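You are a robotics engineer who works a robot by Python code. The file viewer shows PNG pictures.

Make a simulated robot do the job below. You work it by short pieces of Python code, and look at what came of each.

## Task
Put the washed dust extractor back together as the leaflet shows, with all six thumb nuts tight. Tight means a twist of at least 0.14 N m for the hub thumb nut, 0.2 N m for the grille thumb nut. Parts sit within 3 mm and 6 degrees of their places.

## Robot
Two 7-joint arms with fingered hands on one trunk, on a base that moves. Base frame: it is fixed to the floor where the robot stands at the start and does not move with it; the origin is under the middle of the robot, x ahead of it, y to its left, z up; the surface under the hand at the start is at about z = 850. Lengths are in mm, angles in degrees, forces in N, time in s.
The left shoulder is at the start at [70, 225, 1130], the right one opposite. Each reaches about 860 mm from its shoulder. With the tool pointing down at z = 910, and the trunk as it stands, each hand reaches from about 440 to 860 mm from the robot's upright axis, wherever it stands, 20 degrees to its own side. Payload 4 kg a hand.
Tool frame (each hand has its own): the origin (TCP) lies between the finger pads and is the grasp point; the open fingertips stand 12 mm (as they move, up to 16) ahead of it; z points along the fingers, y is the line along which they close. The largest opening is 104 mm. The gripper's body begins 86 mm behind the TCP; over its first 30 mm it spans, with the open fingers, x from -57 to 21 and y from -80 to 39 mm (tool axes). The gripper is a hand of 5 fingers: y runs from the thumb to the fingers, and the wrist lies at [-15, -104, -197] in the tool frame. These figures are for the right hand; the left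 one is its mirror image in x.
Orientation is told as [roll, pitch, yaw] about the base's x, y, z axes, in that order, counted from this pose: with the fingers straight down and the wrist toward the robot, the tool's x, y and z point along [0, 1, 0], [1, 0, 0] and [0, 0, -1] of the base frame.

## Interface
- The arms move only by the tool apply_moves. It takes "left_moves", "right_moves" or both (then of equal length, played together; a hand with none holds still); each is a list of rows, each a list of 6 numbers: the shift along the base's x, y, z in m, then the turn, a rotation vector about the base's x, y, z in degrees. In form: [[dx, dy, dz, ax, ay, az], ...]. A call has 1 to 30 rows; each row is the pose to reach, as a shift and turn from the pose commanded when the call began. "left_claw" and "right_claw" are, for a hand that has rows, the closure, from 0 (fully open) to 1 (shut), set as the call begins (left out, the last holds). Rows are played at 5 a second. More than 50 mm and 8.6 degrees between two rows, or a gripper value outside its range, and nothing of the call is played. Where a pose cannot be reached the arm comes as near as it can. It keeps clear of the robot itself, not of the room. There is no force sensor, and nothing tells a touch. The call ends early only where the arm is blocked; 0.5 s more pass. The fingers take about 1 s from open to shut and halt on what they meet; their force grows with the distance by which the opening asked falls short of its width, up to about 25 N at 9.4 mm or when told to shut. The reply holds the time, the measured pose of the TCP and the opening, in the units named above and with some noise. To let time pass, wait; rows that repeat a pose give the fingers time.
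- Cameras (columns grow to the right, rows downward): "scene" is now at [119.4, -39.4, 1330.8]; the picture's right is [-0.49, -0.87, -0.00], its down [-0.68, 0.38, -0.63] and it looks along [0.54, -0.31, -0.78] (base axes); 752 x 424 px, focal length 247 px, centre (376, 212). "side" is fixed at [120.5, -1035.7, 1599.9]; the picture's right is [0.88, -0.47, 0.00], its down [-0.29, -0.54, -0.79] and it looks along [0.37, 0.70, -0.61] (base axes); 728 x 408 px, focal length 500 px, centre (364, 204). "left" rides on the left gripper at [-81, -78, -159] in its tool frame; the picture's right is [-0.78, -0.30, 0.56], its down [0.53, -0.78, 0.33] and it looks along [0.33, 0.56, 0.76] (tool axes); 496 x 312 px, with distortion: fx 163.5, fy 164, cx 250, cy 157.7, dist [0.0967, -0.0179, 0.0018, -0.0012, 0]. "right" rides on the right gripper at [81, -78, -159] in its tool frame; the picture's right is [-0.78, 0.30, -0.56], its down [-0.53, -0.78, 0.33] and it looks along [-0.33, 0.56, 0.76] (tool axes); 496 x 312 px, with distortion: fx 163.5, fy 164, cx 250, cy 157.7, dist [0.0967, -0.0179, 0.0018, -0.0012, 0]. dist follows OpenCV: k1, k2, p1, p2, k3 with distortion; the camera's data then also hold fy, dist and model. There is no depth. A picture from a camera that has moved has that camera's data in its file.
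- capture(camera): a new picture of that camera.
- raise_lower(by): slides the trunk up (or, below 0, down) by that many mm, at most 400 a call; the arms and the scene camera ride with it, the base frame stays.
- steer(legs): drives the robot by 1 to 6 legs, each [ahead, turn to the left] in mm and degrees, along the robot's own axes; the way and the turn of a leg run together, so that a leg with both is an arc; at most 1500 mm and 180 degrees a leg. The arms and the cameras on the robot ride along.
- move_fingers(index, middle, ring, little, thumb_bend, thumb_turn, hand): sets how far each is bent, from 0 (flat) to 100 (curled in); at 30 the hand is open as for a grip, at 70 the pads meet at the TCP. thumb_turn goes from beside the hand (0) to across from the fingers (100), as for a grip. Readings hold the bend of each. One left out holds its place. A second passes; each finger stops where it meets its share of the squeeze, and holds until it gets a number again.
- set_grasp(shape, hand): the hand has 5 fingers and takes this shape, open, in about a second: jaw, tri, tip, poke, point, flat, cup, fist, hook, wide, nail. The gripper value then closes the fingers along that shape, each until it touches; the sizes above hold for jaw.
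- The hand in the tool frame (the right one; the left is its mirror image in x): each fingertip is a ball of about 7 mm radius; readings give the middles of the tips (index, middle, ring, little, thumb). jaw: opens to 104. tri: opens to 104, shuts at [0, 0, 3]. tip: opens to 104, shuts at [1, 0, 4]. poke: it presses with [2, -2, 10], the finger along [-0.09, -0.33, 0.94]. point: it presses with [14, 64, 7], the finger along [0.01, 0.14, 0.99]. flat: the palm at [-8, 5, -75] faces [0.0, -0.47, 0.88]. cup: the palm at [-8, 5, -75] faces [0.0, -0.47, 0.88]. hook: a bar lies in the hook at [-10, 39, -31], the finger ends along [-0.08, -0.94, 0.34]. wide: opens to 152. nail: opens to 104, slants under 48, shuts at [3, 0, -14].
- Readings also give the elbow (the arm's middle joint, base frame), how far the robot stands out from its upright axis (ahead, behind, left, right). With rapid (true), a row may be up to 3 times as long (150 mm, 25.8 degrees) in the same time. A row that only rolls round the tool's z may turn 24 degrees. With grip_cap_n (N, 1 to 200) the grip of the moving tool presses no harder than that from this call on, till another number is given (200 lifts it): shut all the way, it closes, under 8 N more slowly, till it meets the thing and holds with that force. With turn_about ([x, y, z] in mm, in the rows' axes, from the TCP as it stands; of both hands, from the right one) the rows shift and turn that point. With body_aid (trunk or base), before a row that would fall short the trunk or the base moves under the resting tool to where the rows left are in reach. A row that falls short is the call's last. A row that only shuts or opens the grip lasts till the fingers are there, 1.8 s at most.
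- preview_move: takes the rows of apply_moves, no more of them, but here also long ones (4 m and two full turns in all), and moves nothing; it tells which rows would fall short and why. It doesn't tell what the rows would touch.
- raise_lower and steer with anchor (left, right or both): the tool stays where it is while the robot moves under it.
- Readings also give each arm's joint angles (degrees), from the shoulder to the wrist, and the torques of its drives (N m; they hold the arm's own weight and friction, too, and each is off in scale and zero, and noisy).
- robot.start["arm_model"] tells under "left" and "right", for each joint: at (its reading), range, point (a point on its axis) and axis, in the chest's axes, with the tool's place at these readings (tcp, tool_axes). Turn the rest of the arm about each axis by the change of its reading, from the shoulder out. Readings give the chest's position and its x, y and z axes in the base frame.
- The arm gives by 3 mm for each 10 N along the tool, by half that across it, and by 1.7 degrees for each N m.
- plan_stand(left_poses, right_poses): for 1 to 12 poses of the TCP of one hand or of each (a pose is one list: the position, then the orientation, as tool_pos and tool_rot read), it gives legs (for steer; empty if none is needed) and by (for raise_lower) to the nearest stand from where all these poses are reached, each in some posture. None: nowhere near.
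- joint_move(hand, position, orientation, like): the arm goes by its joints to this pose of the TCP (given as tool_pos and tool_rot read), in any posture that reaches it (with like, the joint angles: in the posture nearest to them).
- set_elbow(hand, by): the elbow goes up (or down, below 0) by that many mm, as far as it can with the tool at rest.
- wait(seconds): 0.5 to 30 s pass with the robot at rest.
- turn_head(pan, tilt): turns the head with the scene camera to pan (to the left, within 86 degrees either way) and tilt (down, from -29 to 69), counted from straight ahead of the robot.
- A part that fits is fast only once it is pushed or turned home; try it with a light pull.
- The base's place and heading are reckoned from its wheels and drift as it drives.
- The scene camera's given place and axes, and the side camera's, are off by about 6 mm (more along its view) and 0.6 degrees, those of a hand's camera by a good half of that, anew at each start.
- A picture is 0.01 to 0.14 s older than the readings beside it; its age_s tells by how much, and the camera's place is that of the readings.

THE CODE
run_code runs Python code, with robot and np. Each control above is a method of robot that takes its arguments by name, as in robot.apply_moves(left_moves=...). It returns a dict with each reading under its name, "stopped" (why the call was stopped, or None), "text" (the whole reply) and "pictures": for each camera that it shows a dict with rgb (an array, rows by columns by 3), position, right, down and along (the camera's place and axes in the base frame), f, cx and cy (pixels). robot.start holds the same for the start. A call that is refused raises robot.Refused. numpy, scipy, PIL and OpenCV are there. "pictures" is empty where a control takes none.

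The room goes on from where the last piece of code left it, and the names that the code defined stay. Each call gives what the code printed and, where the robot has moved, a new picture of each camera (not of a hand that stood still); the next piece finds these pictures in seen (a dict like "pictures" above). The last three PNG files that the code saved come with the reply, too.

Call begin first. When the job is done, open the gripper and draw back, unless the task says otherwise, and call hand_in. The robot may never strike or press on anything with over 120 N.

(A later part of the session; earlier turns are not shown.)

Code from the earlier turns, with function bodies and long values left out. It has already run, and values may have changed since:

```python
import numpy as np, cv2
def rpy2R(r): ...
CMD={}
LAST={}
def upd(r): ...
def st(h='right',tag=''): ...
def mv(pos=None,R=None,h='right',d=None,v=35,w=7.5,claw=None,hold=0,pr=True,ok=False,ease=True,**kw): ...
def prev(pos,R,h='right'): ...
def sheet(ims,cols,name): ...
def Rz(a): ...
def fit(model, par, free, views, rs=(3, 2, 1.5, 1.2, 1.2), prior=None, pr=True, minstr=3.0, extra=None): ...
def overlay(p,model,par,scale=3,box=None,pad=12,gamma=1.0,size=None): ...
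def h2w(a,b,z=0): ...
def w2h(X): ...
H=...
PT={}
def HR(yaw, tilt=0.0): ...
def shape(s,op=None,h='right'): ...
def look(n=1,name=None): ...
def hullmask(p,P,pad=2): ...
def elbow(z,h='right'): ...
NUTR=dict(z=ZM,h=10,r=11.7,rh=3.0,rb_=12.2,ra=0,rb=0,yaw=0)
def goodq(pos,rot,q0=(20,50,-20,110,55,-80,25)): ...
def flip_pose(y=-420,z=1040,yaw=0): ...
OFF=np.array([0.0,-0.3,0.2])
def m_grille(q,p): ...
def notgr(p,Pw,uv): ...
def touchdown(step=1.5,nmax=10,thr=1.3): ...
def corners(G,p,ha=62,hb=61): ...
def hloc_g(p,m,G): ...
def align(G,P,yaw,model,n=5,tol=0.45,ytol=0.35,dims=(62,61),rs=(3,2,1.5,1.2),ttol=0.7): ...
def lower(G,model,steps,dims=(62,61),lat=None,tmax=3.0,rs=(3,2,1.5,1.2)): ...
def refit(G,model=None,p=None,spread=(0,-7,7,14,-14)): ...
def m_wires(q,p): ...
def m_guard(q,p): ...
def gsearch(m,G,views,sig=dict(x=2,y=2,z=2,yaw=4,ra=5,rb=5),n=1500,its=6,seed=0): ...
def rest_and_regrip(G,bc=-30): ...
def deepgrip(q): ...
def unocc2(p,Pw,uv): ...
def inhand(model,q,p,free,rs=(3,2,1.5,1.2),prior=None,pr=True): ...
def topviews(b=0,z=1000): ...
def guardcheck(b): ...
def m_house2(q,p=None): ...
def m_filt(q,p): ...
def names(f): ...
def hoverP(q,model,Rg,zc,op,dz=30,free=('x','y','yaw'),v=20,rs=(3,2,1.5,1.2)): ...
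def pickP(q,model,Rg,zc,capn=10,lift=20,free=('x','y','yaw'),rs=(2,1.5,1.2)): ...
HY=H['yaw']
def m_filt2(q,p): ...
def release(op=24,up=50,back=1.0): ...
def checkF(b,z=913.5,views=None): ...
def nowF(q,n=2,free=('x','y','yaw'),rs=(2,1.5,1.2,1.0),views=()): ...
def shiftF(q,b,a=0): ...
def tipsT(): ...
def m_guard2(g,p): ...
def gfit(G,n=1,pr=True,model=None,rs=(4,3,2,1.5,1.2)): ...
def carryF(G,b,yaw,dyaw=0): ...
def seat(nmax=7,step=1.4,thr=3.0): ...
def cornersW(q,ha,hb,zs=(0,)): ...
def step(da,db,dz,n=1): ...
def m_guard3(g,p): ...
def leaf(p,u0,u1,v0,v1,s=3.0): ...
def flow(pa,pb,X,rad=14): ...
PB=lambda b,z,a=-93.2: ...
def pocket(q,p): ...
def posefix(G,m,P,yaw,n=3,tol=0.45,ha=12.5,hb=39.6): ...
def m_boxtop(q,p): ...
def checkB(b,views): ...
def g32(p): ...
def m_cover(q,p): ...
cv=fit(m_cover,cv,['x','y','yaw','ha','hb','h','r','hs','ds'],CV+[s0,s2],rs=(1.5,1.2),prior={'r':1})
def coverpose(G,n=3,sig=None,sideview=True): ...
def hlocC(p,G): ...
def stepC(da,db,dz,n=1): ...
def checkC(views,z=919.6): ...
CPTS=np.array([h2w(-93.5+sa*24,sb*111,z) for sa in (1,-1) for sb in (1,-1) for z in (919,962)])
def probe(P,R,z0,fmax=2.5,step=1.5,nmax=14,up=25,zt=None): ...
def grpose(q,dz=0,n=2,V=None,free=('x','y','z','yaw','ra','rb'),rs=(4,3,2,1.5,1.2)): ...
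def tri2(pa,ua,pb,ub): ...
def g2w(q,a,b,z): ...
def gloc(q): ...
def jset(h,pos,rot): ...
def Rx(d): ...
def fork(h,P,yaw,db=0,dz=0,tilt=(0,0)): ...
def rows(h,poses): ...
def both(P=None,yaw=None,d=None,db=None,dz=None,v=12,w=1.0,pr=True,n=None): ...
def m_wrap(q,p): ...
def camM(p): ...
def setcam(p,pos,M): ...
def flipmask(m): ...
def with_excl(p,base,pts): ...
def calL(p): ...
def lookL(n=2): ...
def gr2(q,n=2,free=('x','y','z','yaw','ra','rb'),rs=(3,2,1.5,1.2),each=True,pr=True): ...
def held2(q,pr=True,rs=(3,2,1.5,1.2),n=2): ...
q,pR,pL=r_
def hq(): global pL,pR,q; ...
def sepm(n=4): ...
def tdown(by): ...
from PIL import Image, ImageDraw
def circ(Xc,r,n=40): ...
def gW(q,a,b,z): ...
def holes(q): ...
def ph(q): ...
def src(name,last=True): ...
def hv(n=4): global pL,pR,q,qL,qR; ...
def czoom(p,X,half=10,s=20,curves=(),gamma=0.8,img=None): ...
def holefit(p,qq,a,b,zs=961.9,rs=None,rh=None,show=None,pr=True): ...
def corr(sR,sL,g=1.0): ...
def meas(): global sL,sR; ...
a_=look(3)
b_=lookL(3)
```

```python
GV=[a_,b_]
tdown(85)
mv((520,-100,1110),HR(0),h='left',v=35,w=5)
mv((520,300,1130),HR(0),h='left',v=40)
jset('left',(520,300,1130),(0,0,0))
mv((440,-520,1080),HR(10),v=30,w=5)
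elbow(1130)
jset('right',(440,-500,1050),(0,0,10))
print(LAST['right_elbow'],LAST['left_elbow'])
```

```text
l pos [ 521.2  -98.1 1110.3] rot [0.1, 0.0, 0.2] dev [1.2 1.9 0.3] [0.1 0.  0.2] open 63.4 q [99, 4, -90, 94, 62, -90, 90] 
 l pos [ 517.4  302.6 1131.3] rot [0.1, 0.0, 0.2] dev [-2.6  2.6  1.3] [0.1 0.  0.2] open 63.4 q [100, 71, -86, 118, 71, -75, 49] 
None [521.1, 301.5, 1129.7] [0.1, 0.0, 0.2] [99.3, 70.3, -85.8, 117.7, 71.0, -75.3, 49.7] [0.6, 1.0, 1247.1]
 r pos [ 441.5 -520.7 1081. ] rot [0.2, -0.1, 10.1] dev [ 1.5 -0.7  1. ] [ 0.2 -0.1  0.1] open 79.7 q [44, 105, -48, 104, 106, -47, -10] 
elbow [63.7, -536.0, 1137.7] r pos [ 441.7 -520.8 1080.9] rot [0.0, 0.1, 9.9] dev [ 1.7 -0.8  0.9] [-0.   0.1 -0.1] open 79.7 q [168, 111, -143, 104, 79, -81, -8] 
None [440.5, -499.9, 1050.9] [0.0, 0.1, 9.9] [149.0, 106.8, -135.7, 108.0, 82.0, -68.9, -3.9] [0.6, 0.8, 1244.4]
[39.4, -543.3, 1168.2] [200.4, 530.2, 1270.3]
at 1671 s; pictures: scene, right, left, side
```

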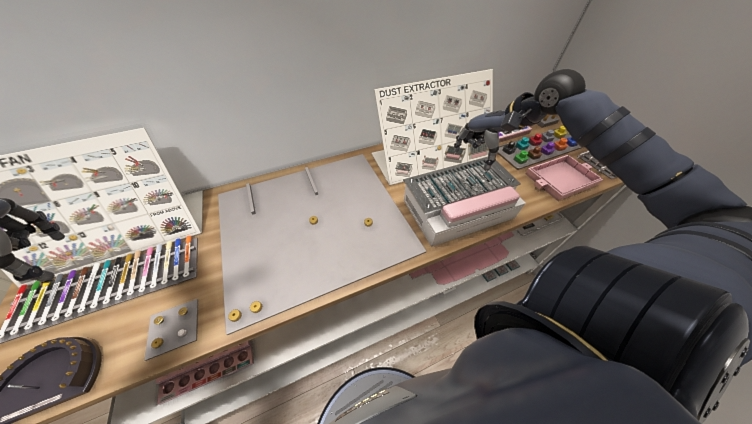

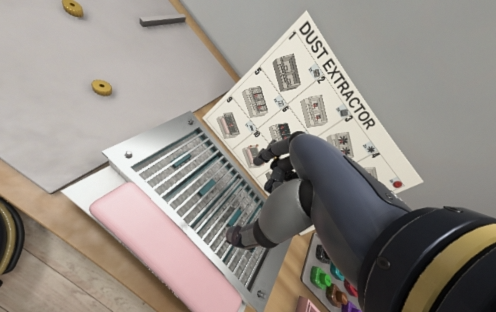

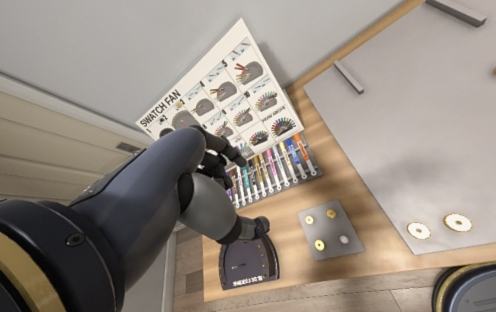

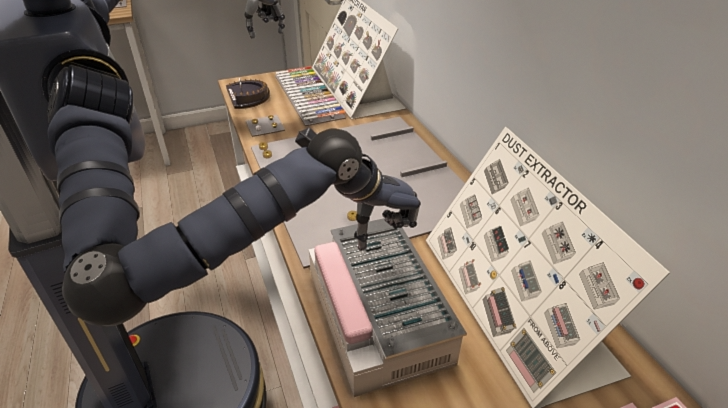

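```python
for n in ['hover','picknut','setnut','locnut','m_nut','at','wiggle']: print(src(n)[-1][0],src(n)[-1][1])
print(NUTR); print({k:{kk:round(float(vv),1) for kk,vv in PT[k].items() if np.isscalar(vv)} for k in ('y1','y2','y3','y4')})
```

```text
58 def hover(nm,Rg,dz=32):
    q=PT[nm]
    mv(at((q['x'],q['y'],ZM+dz),Rg,(0,-1.0,3.4)),Rg,v=15,claw=cl(36))
    p=look(2); q2=fit(m_nut,q,['x','y'],[p],rs=(3,2,1.5,1.2)); return q2,p

58 def picknut(nm,Rg,zt):
    q=PT[nm]
    mv(at((q['x'],q['y'],ZM+zt+3),Rg,(0,-1.0,3.4)),Rg,v=5,pr=False)
    p=look(); q2=fit(m_nut,q,['x','y'],[p],rs=(2,1.5,1.2)); rel=p['TR'].T@(np.array([q2['x'],q2['y'],ZM+zt+3])-p['TP']); print('rel',rel)
    d=p['TR']@np.array([rel[0],rel[1]+1.0,0]); d[2]=0
    mv(d=d*0.7+[0,0,-3.0],v=2,pr=False); p=look(); print('dev',p['TP']-CMD['right'][0],p['TP'])
    mv(claw=1.0,grip_cap_n=8,hold=2); print(LAST['right_fingertips'])
    p0=look(); q2=fit(m_nut,q,['x','y'],[p0],rs=(2,1.5,1.2))
    G=grasped(q2,p0); print({k:round(G[k],2) for k in('x','y','z','yaw')})
    mv(d=(0,0,24),v=6,pr=False)
    p=look(2); G1,m=inhand(m_nut,G,p,['x','y','z','ra','rb'],prior=dict(z=0.4,ra=3,rb=3))
    return G1,m,p,p0

68 def setnut(G,P,ztop,yaw,zmin):
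    c,Rc=cmd_for(G,(P[0],P[1],ztop+30),yaw); mv(c,Rc,v=15,pr=False)
    mv(d=(0,0,-25),v=8,pr=False)
    p=look(3); G1,m=inhand(m_nut,G,p,['x','y','z','ra','rb'],prior=dict(z=0.3,ra=2,rb=2)); G,m=inhand(m_nut,G,p,['x','y'])
    p=servo(G,m,(P[0],P[1],ztop+3.2),None,tol=0.35,n=6)
    a=overlay(p,m,G,size=400,gamma=0.6,pad=14)
    for k in range(12):
        mv(d=(0,0,-1.5),v=1.5,pr=False); p,G1,X,dev=repi(G,m_nut,free=('x','y','ra','rb'))
        if dev[2]>1.5 or X[2]<zmin: break
    sheet([a,overlay(p,m,G1,size=400,gamma=0.6,pad=14)],2,'a.png')
    return dict(G1,ra=0,rb=0),X,p

63 def locnut(N):
    p=look(); return hloc(p,modelpts(m_nut,N,p),pr=False,model=N.get('hm'))

58 def m_nut(q,p):
    R,t=pose_of(q); s=circ(0,0,q['r'],q['h'],28)+circ(0,0,q['rh'],q['h'],12)
    sl,a,b=cylsil(p,R,t,0,0,q['rb_'],1,q['h']-1,3)
    s+=circ(0,0,q['rb_'],0.5,14,a-b*0.9,a+b*0.9)
    return R,t,s,[]

24 def at(P,R,tp=(0,0,0)):
    # command so that tool-frame point tp lands on world point P
    return np.array(P,float)-asR(R)@np.array(tp,float)-OFF

38 def wiggle(r=1.0,turns=1,n=8,dz=0,dyaw=0,h='right'):
    c,Rc=CMD[h]; ps=[]; N=turns*n
    for i in range(N):
        a=2*np.pi*i/n; ps.append((c+[r*np.cos(a),r*np.sin(a),dz*(i+1)/N],Rz(dyaw*np.sin(2*a+.5))@Rc))
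    ps+=[(c+[0,0,dz],Rc)]*2
    return play(h,ps)

{'z': 858.3, 'h': 10, 'r': 11.7, 'rh': 3.0, 'rb_': 12.2, 'ra': 0, 'rb': 0, 'yaw': 0}
{'y1': {'x': 430.1, 'y': 164.0, 'z': 855.3, 'r': 11.5, 'h': 15.0, 'rh': 3.0, '_n': 175.0, '_res': 0.1}, 'y2': {'x': 425.5, 'y': 117.3, 'z': 853.9, 'r': 11.6, 'h': 16.5, 'rh': 3.0, '_n': 190.0, '_res': 0.2}, 'y3': {'x': 601.4, 'y': -91.4, 'z': 858.6, 'r': 12.6, 'h': 11.2, 'rh': 3.0, '_n': 486.0, '_res': 0.2}, 'y4': {'x': 512.7, 'y': -231.0, 'z': 855.2, 'r': 11.5, 'h': 14.7, 'rh': 2.9, '_n': 407.0, '_res': 0.1}}
at 1671 s; pictures: none, as the robot has not moved
```

```python
for n in ['twist','twist2','rewind','goyaw','tighten']: print(src(n)[-1][0],src(n)[-1][1])
```

```text
64 def twist(N,deg,capn=8,nseg=1,pitch=1.0,press=0.3,close=True):
    if close: mv(claw=1.0,grip_cap_n=capn,pr=False)
    out=[wrist_m()[1]]; ops=[LAST['right_opening']]; dr=[]
    for k in range(nseg):
        d=deg/nseg; play('right',turnposes((N['x']-OFF[0],N['y']-OFF[1]),d,dz=d/360*pitch-press/nseg,step=8)); out.append(wrist_m()[1]); ops.append(LAST['right_opening'])
        dr.append(np.degrees(Rot.from_matrix(meas()[1]@CMD['right'][1].T).as_rotvec())[2])
    print('   Mr',np.round(out,2).tolist(),'op',ops,'drz',np.round(dr,1).tolist(),'dev',meas()[0]-CMD['right'][0],'q',np.round(LAST['right_joint angles']).astype(int).tolist())
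    return out

71 def twist2(N,deg,capn=8,nseg=6,thr=0.14,pitch=1.0):
    mv(claw=1.0,grip_cap_n=capn,pr=False); out=[wrist_m()[1]]; hit=False
    for k in range(nseg):
        d=deg/nseg; play('right',turnposes((N['x']-OFF[0],N['y']-OFF[1]),d,dz=d/360*pitch-0.3/nseg,step=8)); t=wrist_m()[1]
        if t>thr-0.04: t=mr_avg(3)
        out.append(t)
        if t>thr: hit=True; break
        N['z']+=d/360*pitch
    print('   Mr',np.round(out,2).tolist(),'op',LAST['right_opening'],'yaw',LAST['right_tool_rot'][2]); return hit

64 def rewind(N,y0,op=33,b=None):
    mv(claw=cl(op),pr=False,hold=1); pa=locnut(N); goyaw(N,y0); pb=locnut(N)
    q=nutfit(N,[pa,pb],prior=dict(x=1,y=1,z=2)); s='nut %s res %.2f'%(np.round(w2h((q['x'],q['y'],q['z'])),2).tolist(),q['_res'])
    if q['_res']<0.3 and np.linalg.norm([q[k]-N[k] for k in 'xyz'])<2.5: N.update({k:q[k] for k in 'xyz'})
    else: s+=' REJECTED'
    if b is not None:
        vv=[]
        for v in (pa,pb): v=dict(v); v['mask']=v['mask']|hullmask(v,modelpts(m_nut,N,v),1); vv.append(v)
        best=None
        for dy in (0,-8,8,-17,17,25):
            i=fit(m_imp,dict(IMP[b],yaw=IMP[b]['yaw']+dy,ra=0,rb=0),['x','y','z','yaw','ra','rb'],vv,rs=(3,2,1.5,1.2),extra=unocc,pr=False,prior=dict(x=1,y=1,z=1,ra=2,rb=2))
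            if best is None or i['_res']<best['_res']: best=i
            if best['_res']<0.17: break
        i=best; IMP[b]=i
        s+=' | imp %s yaw %.1f tilt %.1f %.1f res %.2f'%(np.round(w2h((i['x'],i['y'],i['z'])),1).tolist(),i['yaw'],i['ra'],i['rb'],i['_res'])
    print(s); return pa,pb

63 def goyaw(N,yaw,step=8):
    # hand open: swing round the nut's axis to this yaw, at gripping height
    c,Rc=CMD['right']; y0=R2rpy(Rc)[2]; n=max(1,int(np.ceil(abs(yaw-y0)/step)))
    s=np.r_[0.5,np.ones(n-1),0.5]; s=np.cumsum(s)/s.sum(); c0_,R0_=nutpose((N['x'],N['y']),y0,N['z']+N['h'],N.get('dep',3.5)); ps=[]
    dR=Rot.from_matrix(Rc@R0_.T).as_rotvec()
    for t in s:
        a,b=nutpose((N['x'],N['y']),y0+(yaw-y0)*t,N['z']+N['h'],N.get('dep',3.5)); ps.append((a+(c-c0_)*(1-t),Rot.from_rotvec(dR*(1-t)).as_matrix()@b))
    play('right',ps)

73 def tighten(N,goal,capn=18,step=4,nmax=14,press=1.0,b=None):
    m0=mr_avg(4)
    mv(claw=1.0,grip_cap_n=capn,pr=False,hold=1); mv(d=(0,0,-press),pr=False); out=[]; op0=LAST['right_opening']
    print('open %.2f closed %.2f'%(m0,mr_avg()),'op',op0,LAST['right_fingertips'])
    for k in range(nmax):
        play('right',turnposes((N['x']-OFF[0],N['y']-OFF[1]),-step,step=2.5)); t=(mr_avg(2)-m0)/0.88
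        dr=np.degrees(Rot.from_matrix(meas()[1]@CMD['right'][1].T).as_rotvec())
        o=[round(t,2),round(dr[2],1),LAST['right_opening']]
        if b is not None:
            v=locnut(N); v['mask']=v['mask']|hullmask(v,modelpts(m_nut,N,v),1)
            i=fit(m_imp,IMP[b],['x','y','yaw'],[v],rs=(3,2,1.5,1.2),extra=unocc,pr=False,prior=dict(x=1,y=1)); IMP[b]=i; o.append(round(i['yaw'],1))
        out.append(o)
        if t>goal or LAST['right_opening']<op0-5: break
    print('twist,drz,op',[tuple(float(x) for x in o) for o in out]); print(LAST['right_fingertips'])
    m1=mr_avg(4); R1=meas()[1]
    mv(claw=cl(33),pr=False,hold=1); m2=mr_avg(4); R2=meas()[1]
    print('held-minus-released twist %.2f Nm; spring-back'%((m1-m2)/0.88),np.round(np.degrees(Rot.from_matrix(R1@R2.T).as_rotvec()),2).tolist())
    return (m1-m2)/0.88
at 1671 s; pictures: none, as the robot has not moved
```

```python
for n in ['nutpose','turnposes','wrist_m','mr_avg','nutfit','servo','repi','cmd_for','inhand','grasped','modelpts','shape','cl']: print(src(n)[-1][1].rstrip())
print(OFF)
```

```text
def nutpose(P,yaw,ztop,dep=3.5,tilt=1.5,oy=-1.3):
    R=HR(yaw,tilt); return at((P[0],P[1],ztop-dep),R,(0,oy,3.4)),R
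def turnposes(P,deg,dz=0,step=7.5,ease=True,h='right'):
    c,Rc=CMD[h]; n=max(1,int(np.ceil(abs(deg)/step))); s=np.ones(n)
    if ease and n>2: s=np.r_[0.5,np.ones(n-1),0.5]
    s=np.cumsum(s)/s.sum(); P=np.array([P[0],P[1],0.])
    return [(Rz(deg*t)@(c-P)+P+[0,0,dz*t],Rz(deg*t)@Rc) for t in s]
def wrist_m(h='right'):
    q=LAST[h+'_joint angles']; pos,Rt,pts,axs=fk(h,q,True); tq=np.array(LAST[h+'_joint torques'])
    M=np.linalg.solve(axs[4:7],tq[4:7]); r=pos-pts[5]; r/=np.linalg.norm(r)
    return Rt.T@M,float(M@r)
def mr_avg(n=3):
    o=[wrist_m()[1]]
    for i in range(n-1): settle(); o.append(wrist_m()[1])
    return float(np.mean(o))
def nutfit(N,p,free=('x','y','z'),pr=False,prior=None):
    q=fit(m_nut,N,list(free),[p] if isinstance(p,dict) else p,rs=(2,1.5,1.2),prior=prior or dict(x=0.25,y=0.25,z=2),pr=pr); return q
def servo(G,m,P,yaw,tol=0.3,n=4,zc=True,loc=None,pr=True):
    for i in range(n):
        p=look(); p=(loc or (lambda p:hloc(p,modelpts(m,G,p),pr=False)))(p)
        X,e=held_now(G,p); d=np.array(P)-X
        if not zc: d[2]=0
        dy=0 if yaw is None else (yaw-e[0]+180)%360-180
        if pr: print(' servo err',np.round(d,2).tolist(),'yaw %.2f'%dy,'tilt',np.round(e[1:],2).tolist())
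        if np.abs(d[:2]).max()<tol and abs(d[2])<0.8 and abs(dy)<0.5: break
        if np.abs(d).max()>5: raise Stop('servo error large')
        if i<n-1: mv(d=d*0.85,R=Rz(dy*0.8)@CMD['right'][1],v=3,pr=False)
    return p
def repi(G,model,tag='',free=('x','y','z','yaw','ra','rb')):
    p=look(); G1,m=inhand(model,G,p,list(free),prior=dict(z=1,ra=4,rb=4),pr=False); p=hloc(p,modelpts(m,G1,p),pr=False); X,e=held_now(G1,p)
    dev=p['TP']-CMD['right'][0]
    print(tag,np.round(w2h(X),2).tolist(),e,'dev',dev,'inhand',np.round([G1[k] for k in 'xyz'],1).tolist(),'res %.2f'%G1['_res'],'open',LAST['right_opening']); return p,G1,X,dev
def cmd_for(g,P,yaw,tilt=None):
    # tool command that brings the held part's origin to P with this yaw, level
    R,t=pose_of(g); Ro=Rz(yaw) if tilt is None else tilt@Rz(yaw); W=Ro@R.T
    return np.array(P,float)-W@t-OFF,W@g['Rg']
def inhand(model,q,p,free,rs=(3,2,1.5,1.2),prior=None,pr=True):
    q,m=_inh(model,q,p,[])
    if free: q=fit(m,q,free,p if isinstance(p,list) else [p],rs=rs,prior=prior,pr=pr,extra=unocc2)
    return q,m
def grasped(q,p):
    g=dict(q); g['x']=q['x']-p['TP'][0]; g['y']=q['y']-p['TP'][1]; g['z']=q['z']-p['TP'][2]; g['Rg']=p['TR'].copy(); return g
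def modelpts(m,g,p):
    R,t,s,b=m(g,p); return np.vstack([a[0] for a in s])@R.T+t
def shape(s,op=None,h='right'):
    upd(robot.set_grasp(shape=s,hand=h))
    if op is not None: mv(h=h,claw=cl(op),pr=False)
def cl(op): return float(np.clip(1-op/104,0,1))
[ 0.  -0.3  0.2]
at 1671 s; pictures: none, as the robot has not moved
```

```python
shape('tri',36)
mv((445,-420,1090),HR(0),v=25); print(LAST['right_elbow'])
pos=(445,-420,1090); rot=(0,0,0)
qq,e=goodq(pos,rot); print(qq,e)
print(robot.start['arm_model']['right'].keys() if isinstance(robot.start['arm_model']['right'],dict) else '')
print([j['range'] for j in robot.start['arm_model']['right']['joints']] if 'joints' in robot.start['arm_model']['right'] else '')
```

```text
r pos [ 443.8 -420.3 1088.8] rot [0.0, -0.1, -0.1] dev [-1.2 -0.3 -1.2] [-0.  -0.1 -0.1] open 36.1 q [130, 97, -119, 122, 75, -68, 28] 
[56.8, -554.8, 1224.8]
[-12.9  76.8  29.9 122.   71.4 -77.4  25.4] 2.2803543763017285e-13
dict_keys(['at', 'range', 'point', 'axis', 'slides', 'tcp', 'tool_axes'])
at 1676 s; pictures: scene, right, side
```

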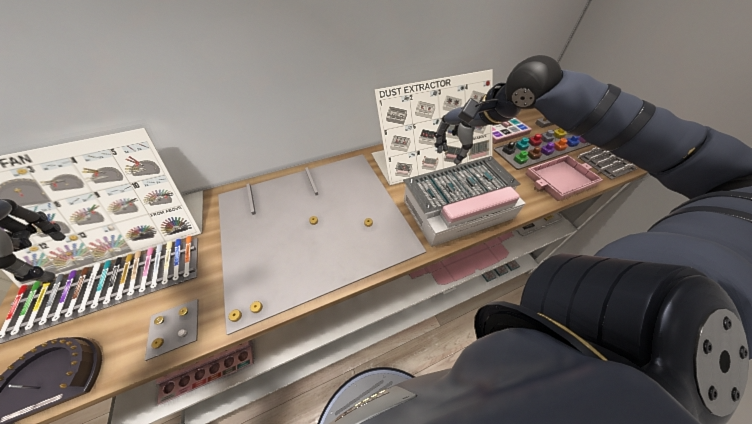

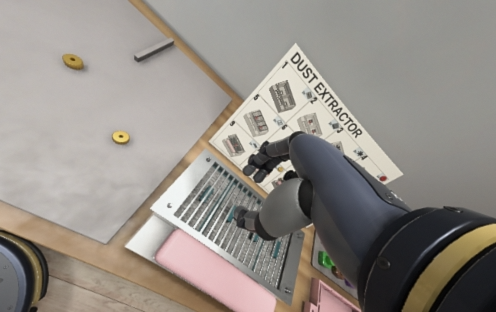

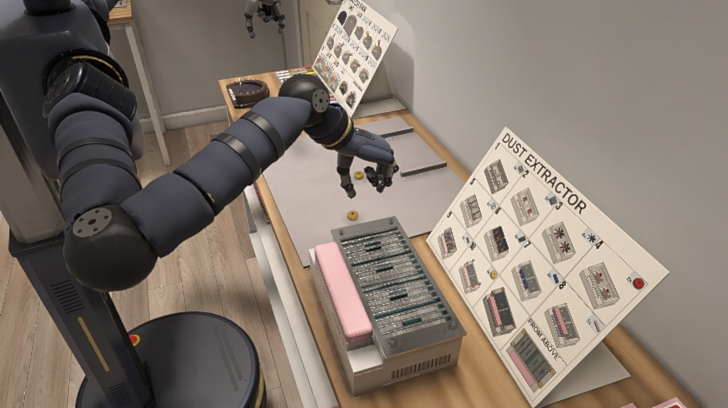

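```python
try:
    r=upd(robot.joint_move(hand='right',position=list(map(float,pos)),orientation=list(map(float,rot)),like=[float(x) for x in qq]))
    CMD['right']=(np.array(pos,float),rpy2R(rot)); st(); print(r['text'][:200],LAST['right_elbow'],LAST['chest position'])
except robot.Refused as ex: print('refused',ex)
print(robot.start['arm_model']['right']['range'])
```

```text
r pos [ 444.9 -419.  1089.9] rot [0.0, 0.2, 0.2] dev [-0.1  1.  -0.1] [-0.   0.2  0.2] open 36.1 q [50, 98, -41, 121, 82, -62, 30] 
clock: 1681.1
left_tool_pos: [520.2, 300.1, 1130.2]
left_tool_rot: [0.1, 0.0, 0.2]
left_opening: 63.4
left_shape: tip
left_bend: [45.0, 93.0, 95.0, 96.0, 45.0, 100.0]
left_fingertips: [[0.2, 39.3, 4.1 [55.8, -551.6, 1254.8] [-0.4, 0.1, 1224.7]
[[-66.0, 170.0], [-23.0, 147.0], [-147.0, 147.0], [2.0, 144.0], [-164.0, 164.0], [-115.0, 115.0], [-172.0, 172.0]]
at 1681 s; pictures: scene, side
```

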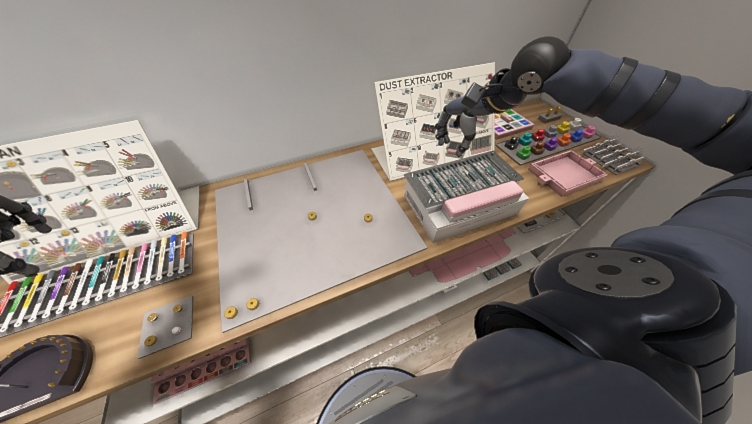

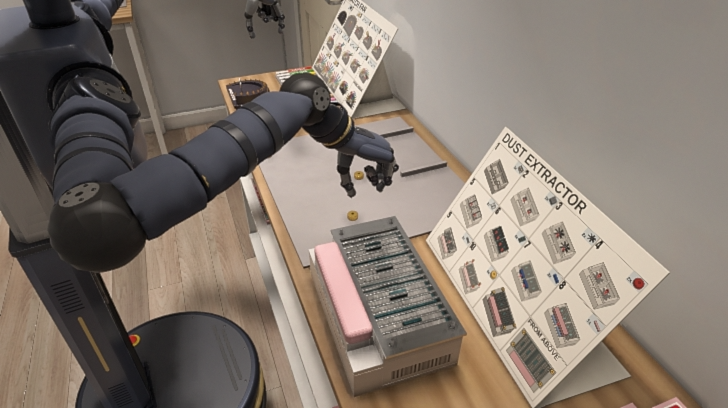

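```python
mv((460,-430,1020),HR(10),v=20); elbow(1110); print(LAST['chest position'])
tdown(1300-LAST['chest position'][2]); mv((460,-430,1030),HR(10),v=20)
jset('right',(460,-430,1030),(0,0,10)); print(LAST['right_elbow'])
```

```text
r pos [ 460.1 -429.2 1019.9] rot [0.3, 0.0, 10.2] dev [ 0.1  0.8 -0.1] [0.3 0.1 0.2] open 36.1 q [45, 96, -49, 116, 84, -48, 14] 
elbow [64.7, -555.9, 1249.9] r pos [ 460.1 -429.7 1019.7] rot [0.2, 0.0, 10.1] dev [ 0.1  0.3 -0.3] [0.2 0.  0.1] open 36.1 q [45, 96, -49, 116, 84, -48, 14] 
[-0.3, 0.1, 1224.7]
 r pos [ 460.6 -430.  1029.7] rot [0.2, 0.0, 10.1] dev [ 0.6  0.  -0.3] [0.2 0.  0.1] open 36.1 q [37, 94, -53, 114, 76, -39, 18] 
None [460.7, -430.1, 1029.5] [0.2, 0.0, 10.1] [37.4, 94.0, -52.8, 114.2, 75.5, -38.8, 18.0] [-0.6, 0.0, 1297.1]
[75.6, -554.7, 1310.3]
at 1689 s; pictures: scene, right, left, side
```

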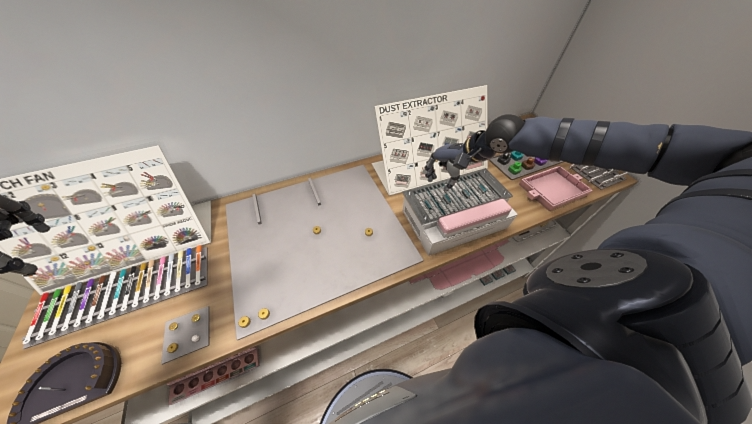

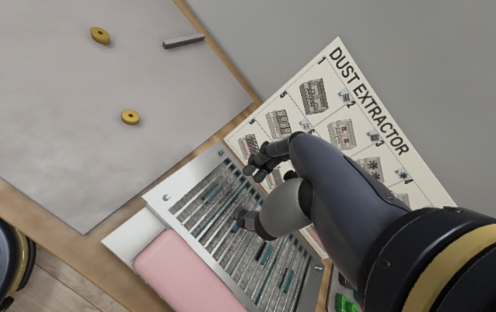

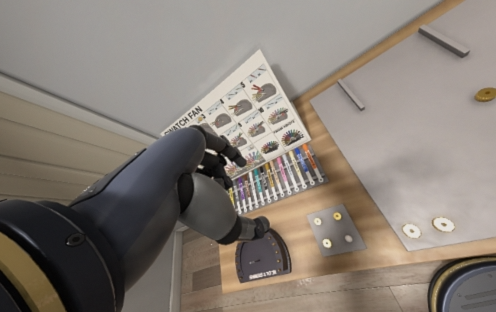

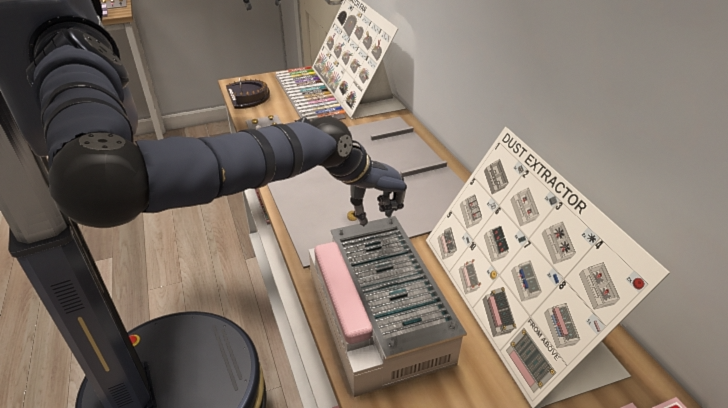

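```python
pos,E=flip_pose(y=-450,z=1050,yaw=0); print(pos,E)
mv(pos,HR(0),v=20); print(LAST['right_elbow'])
elbow(1170); print(LAST['chest position'])
```

```text
[ 486.8 -450.  1050. ] [  89.2 -554.8 1297.2]
 r pos [ 485.8 -449.  1050.9] rot [0.2, -0.2, 0.0] dev [-1.   1.   0.9] [ 0.2 -0.2  0. ] open 36.1 q [40, 90, -49, 111, 70, -47, 29] 
[87.3, -555.2, 1293.0]
elbow [87.3, -555.2, 1293.0] r pos [ 485.9 -448.9 1050.6] rot [0.2, -0.2, 0.0] dev [-0.9  1.1  0.6] [ 0.2 -0.2  0. ] open 36.1 q [40, 90, -49, 111, 70, -47, 29] 
[-0.6, 0.0, 1297.1]
at 1691 s; pictures: scene, right, side
```

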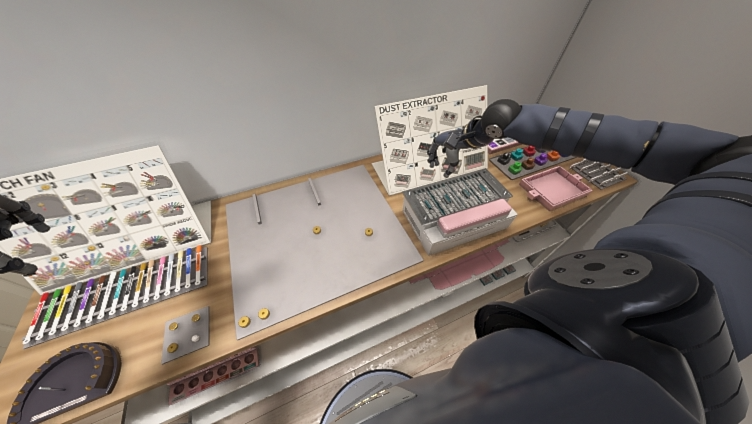

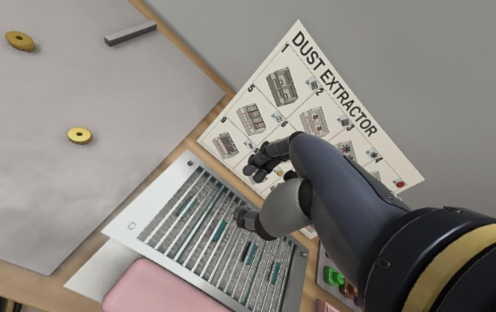

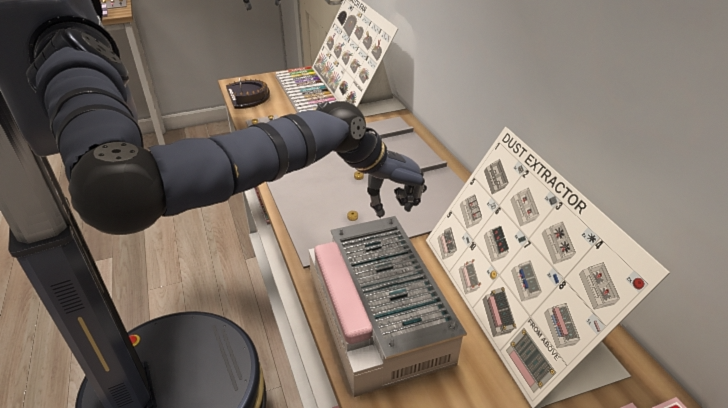

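```python
mv((505,-440,1040),HR(0),v=10); print(LAST['right_elbow'])
elbow(1170); print(LAST['chest position'])
```

```text
r pos [ 504.6 -439.8 1039.7] rot [0.2, -0.2, 0.0] dev [-0.4  0.2 -0.3] [ 0.2 -0.2  0. ] open 36.1 q [40, 85, -49, 108, 67, -50, 29] 
[105.9, -552.6, 1275.7]
elbow [101.0, -528.4, 1175.4] r pos [ 504.5 -438.9 1039.4] rot [0.3, -0.2, 0.0] dev [-0.5  1.1 -0.6] [ 0.3 -0.2  0. ] open 36.1 q [6, 67, -1, 108, 59, -67, 19] 
[-0.2, 0.2, 1300.7]
at 1694 s; pictures: scene, right, side
```

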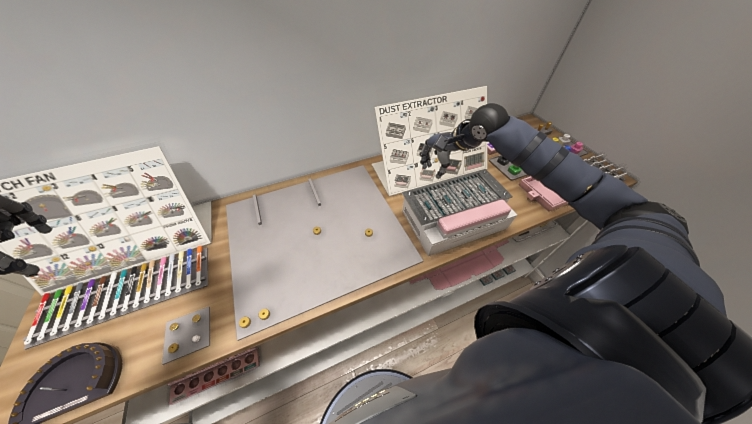

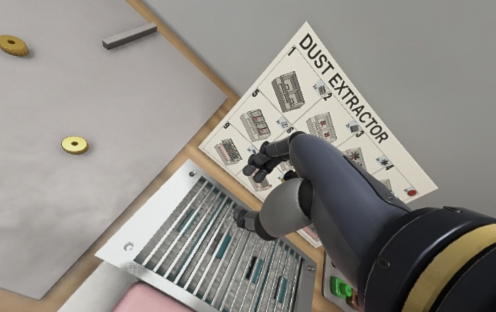

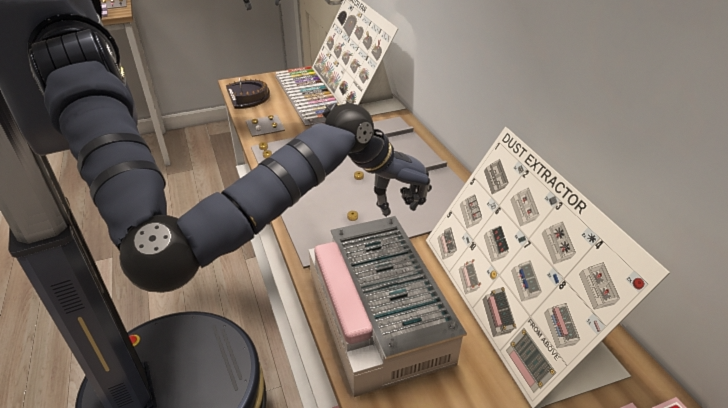

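```python
STUD={'fl':(52,137),'nl':(-52,137),'fr':(52,-137),'nr':(-52,-137)}
TV=[]
for nm,ys in (('fl',(60,10,-40)),('nl',(-40,10,60)),('nr',(60,10,-40)),('fr',(-40,10,60))):
    for y in ys:
        pos=h2w(*STUD[nm],1000)
        t_=prev(pos,HR(y))
        if 'every row' not in t_: print(nm,y,t_[:150]); continue
        mv(pos,HR(y),pr=False,v=30); v=look(2); v['nm']=nm; TV.append(v)
        print(nm,y,np.round(LAST['right_joint angles']).astype(int).tolist(),round(LAST['chest position'][2]),np.round(meas()[0]-CMD['right'][0],1))
sheet([v['rgb'] for v in TV],3,'a.png')
```

```text
fl 60 [29, 56, -17, 86, 88, -80, -54] 1301 [ 0.1 -1.   0.8]
fl 10 [14, 60, -12, 107, 56, -66, 11] 1301 [0.3 1.3 0.9]
fl -40 [21, 46, -17, 112, 19, -97, 61] 1301 [0.2 0.8 0.7]
nl -40 [1, 52, -7, 133, 20, -101, 69] 1301 [1.4 0.7 0.7]
nl 10 [-24, 68, 15, 127, 54, -59, 22] 1300 [-0.3  1.  -0.1]
nl 60 [-6, 76, -2, 109, 102, -60, -49] 1300 [-0.5  1.2 -0.9]
nr 60 [2, 77, 1, 55, 114, -88, -96] 1302 [ 0.4 -0.2 -1.5]
nr 10 [-42, 66, 47, 84, 94, -60, -38] 1300 [-1.2  0.4  0.3]
nr -40 [-41, 61, 45, 103, 48, -63, 36] 1301 [-0.8 -0.1  0.9]
fr -40 [-33, 98, 6, 84, 66, -38, 57] 1299 [-0.1  0.6 -0.6]
fr 10 [-55, 99, 26, 64, 142, -39, -56] 1299 [ 1.3  1.9 -0.7]
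fr 60 right hand would fall short: row 1 (row 1: joint 1, 5 at its end (1 is at the shoulder); short by 1.0 mm and 33.0 degrees; no clear posture reaches th
at 1718 s; pictures: scene, right, side, a.png
```

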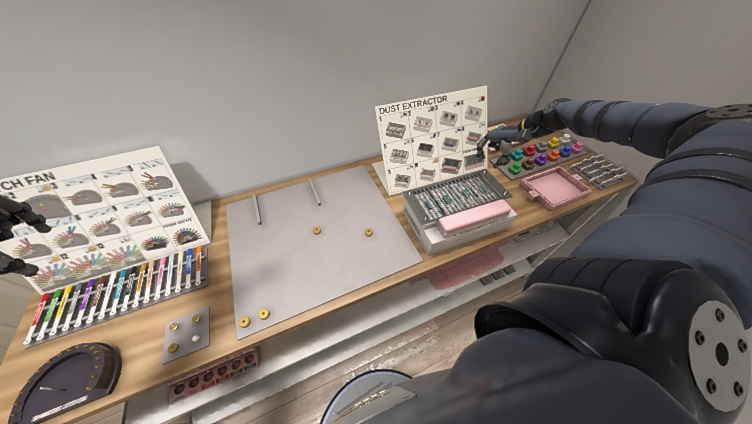

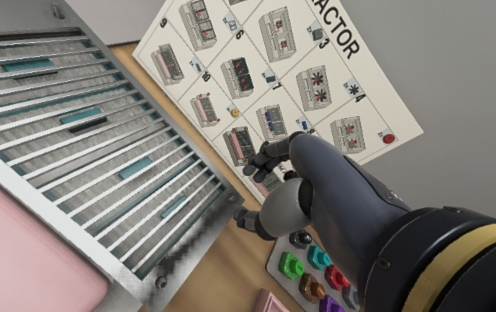

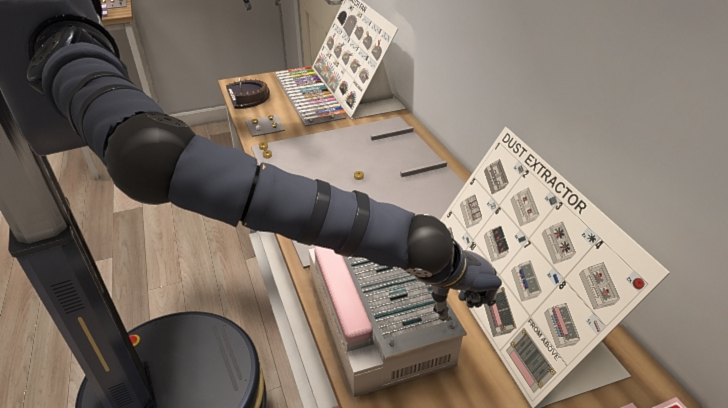

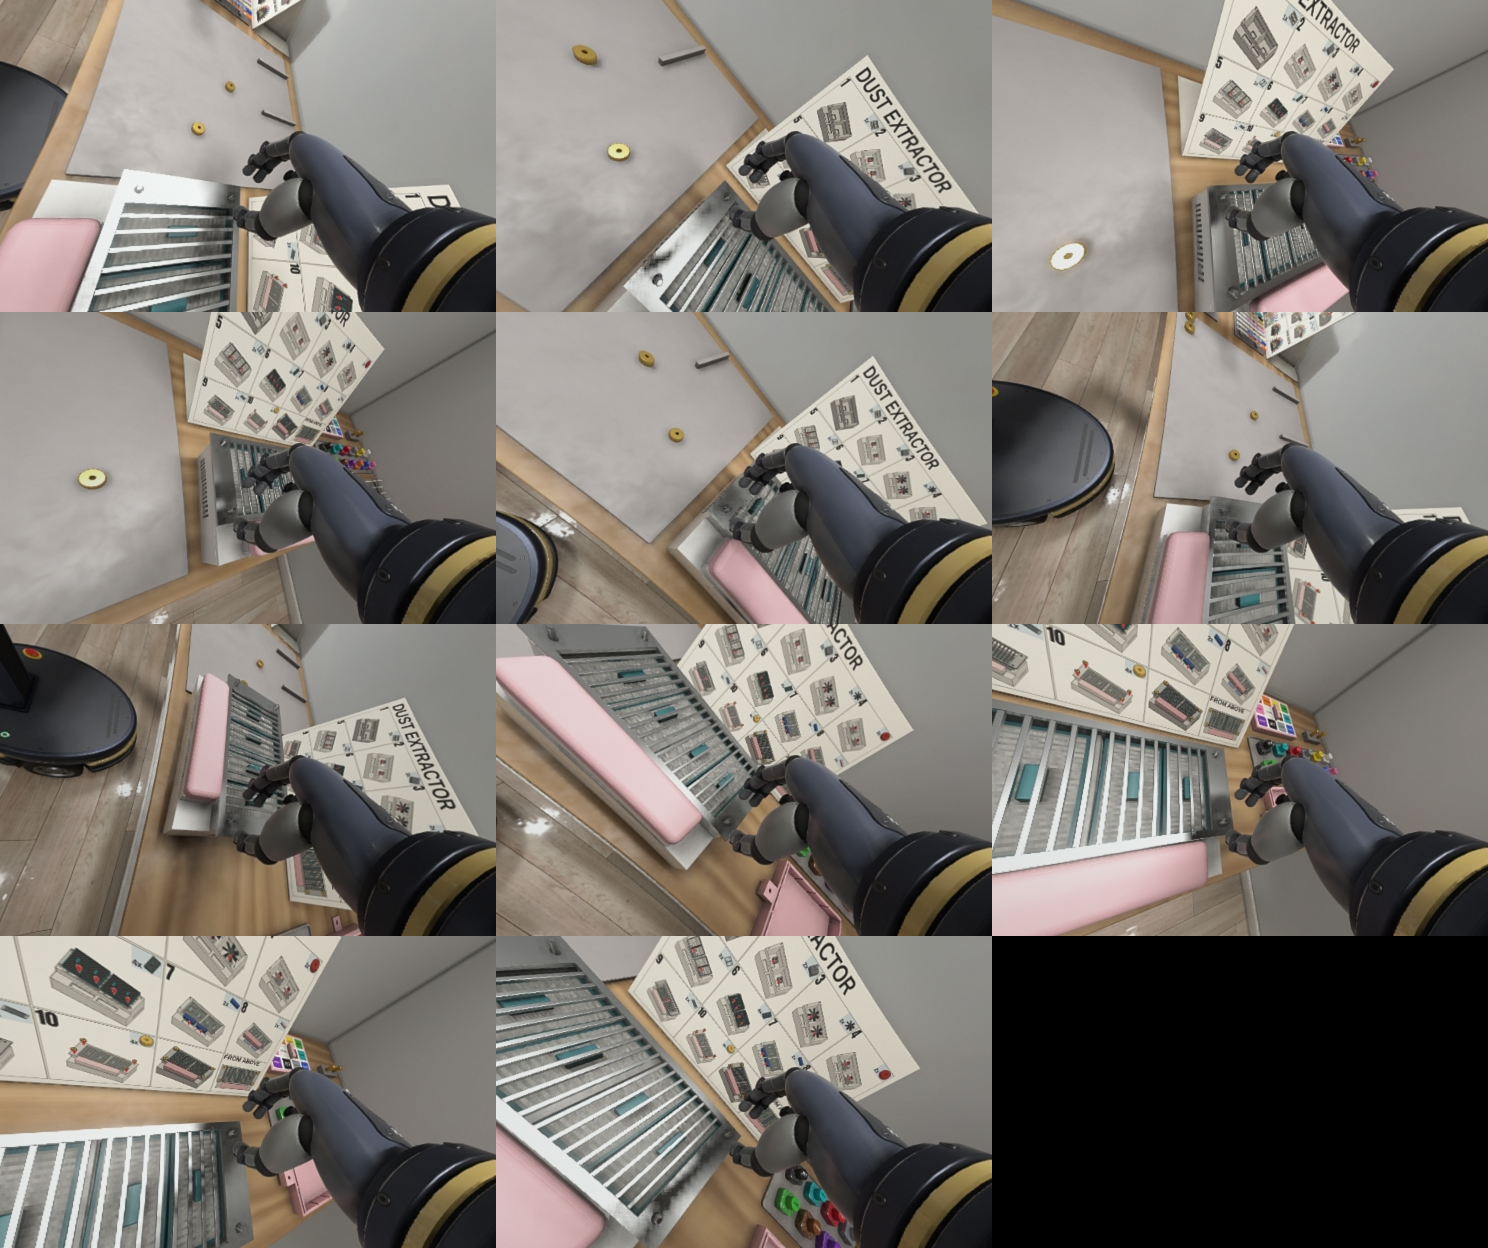

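```python
mv(d=(0,0,30),pr=False)
def notcov(p,Pw,uv):
    m=hullmask(p,CPTS,1); u=np.clip(uv.astype(int),0,[495,311]); return m[u[:,1],u[:,0]]==0
G0=dict(q,x=H['x'],y=H['y'],z=950.5,yaw=HY,ra=0,rb=0,rh=3.9)
GS=fit(m_grille,G0,['x','y','z','yaw','ra','rb'],TV,rs=(3,2,1.5,1.2),extra=notcov)
print(w2h([GS['x'],GS['y'],GS['z']]))
for v in TV:
    g=fit(m_grille,GS,['x','y','z'],[v],rs=(2,1.5,1.2),extra=notcov,pr=False,prior=dict(x=1,y=1,z=1)); print(v['nm'],np.round([g[k]-GS[k] for k in 'xyz'],2).tolist(),g['_n'],round(g['_res'],2))
sheet([overlay(v,m_grille,GS,size=560,gamma=0.7) for v in (TV[0],TV[1],TV[4],TV[7],TV[8],TV[9])],3,'a.png')
print(cv)
```

```text
x=449.76(0.04) y=-510.28(0.03) z=949.77(0.07) yaw=-9.13(0.02) ra=0.26(0.03) rb=-0.02(0.06) n 793 res 0.25
[ -0.2  -0.1 949.8]
fl [-0.26, -0.27, 0.36] 69 0.21
fl [0.14, 0.07, 0.14] 94 0.19
fl [0.27, -0.25, -0.33] 70 0.12
nl [0.18, -0.61, -0.73] 86 0.17
nl [-0.38, 1.46, 0.03] 52 0.34
nl [-0.11, -0.53, 0.21] 38 0.18
nr [0.5, 0.34, -0.43] 93 0.24
nr [0.46, 0.65, -0.1] 80 0.12
nr [-0.03, 0.12, -0.12] 73 0.15
fr [0.02, 0.38, 1.0] 62 0.16
fr [-0.21, 0.51, -0.44] 91 0.19
{'x': np.float64(648.7392059809437), 'y': np.float64(-231.56429432267197), 'z': 858.3, 'yaw': np.float64(-5.693808715005984), 'ra': 0, 'rb': 0, 'ha': np.float64(21.68047438541619), 'hb': np.float64(108.64228540394731), 'h': np.float64(41.52904678151097), 'r': np.float64(5.601542084633695), 'hs': np.float64(20.584504167578245), 'ds': np.float64(1.0706391219067664), '_n': 794, '_res': 0.18769415541112922}
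at 1719 s; pictures: scene, right, side, a.png
```

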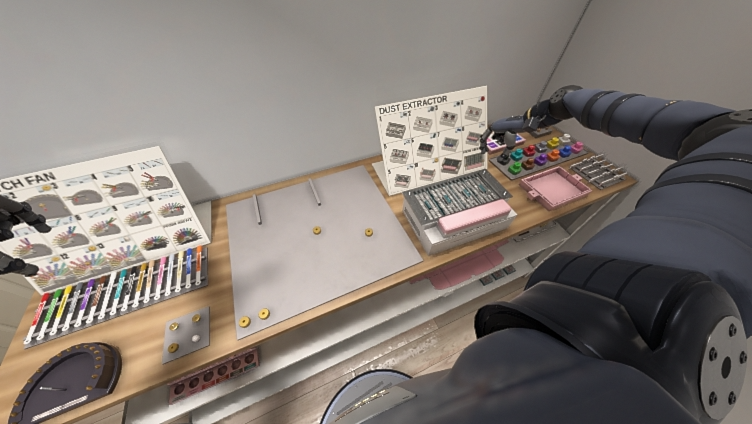

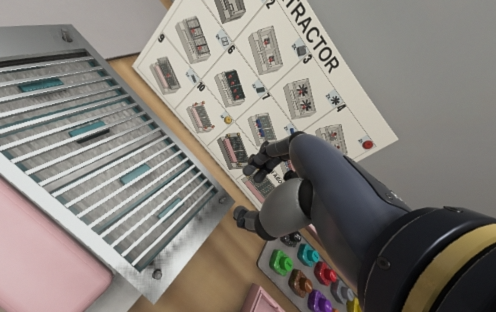

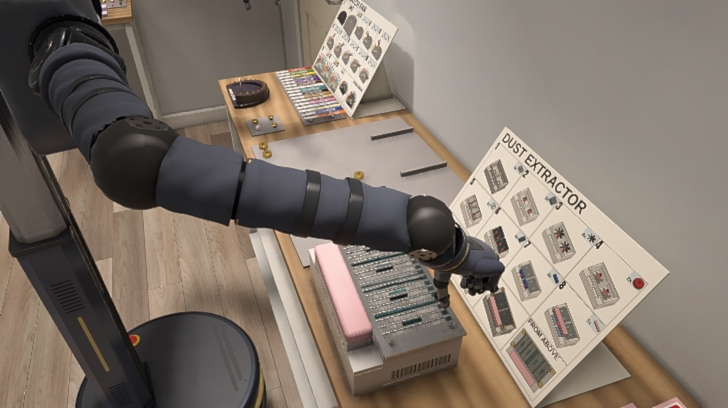

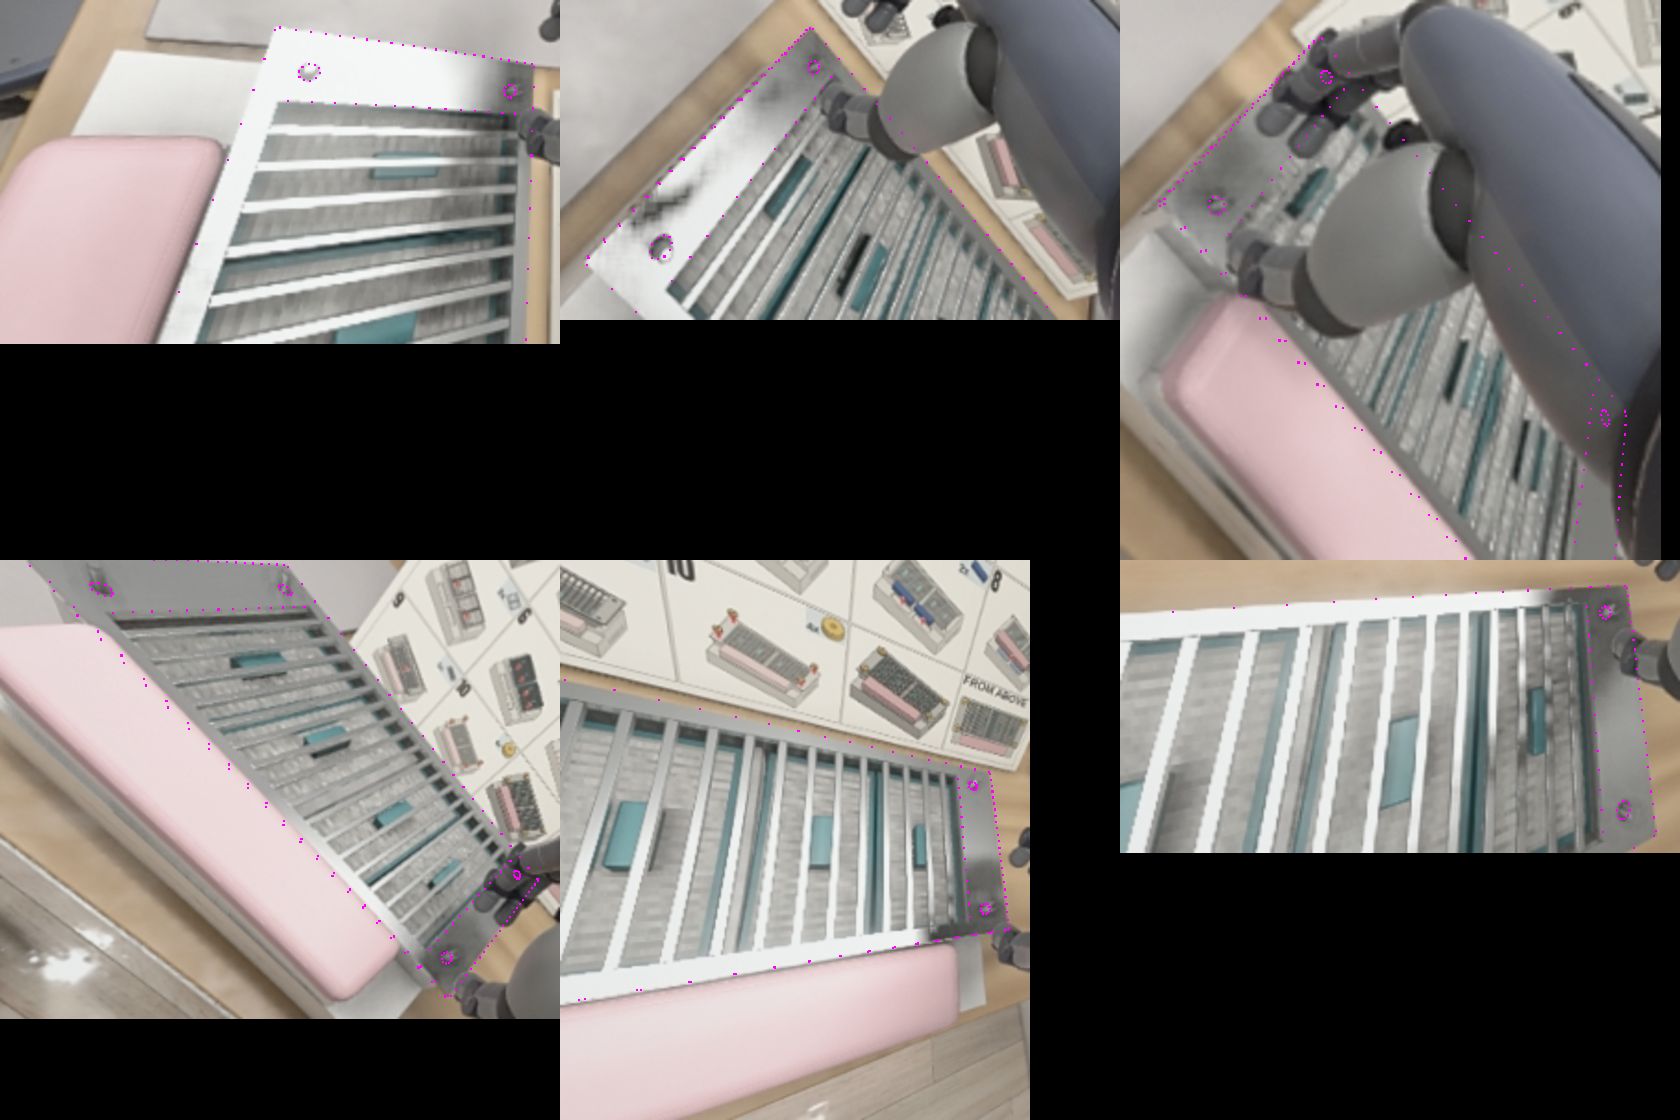

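```python
a=Image.fromarray(TV[9]['rgb']).crop((20,60,300,165)).resize((1680,630),Image.LANCZOS)
b=Image.fromarray(TV[8]['rgb']).crop((30,20,290,125)).resize((1560,630),Image.LANCZOS)
sheet([a,b],1,'a.png')
```

```text
at 1719 s; pictures: a.png
```

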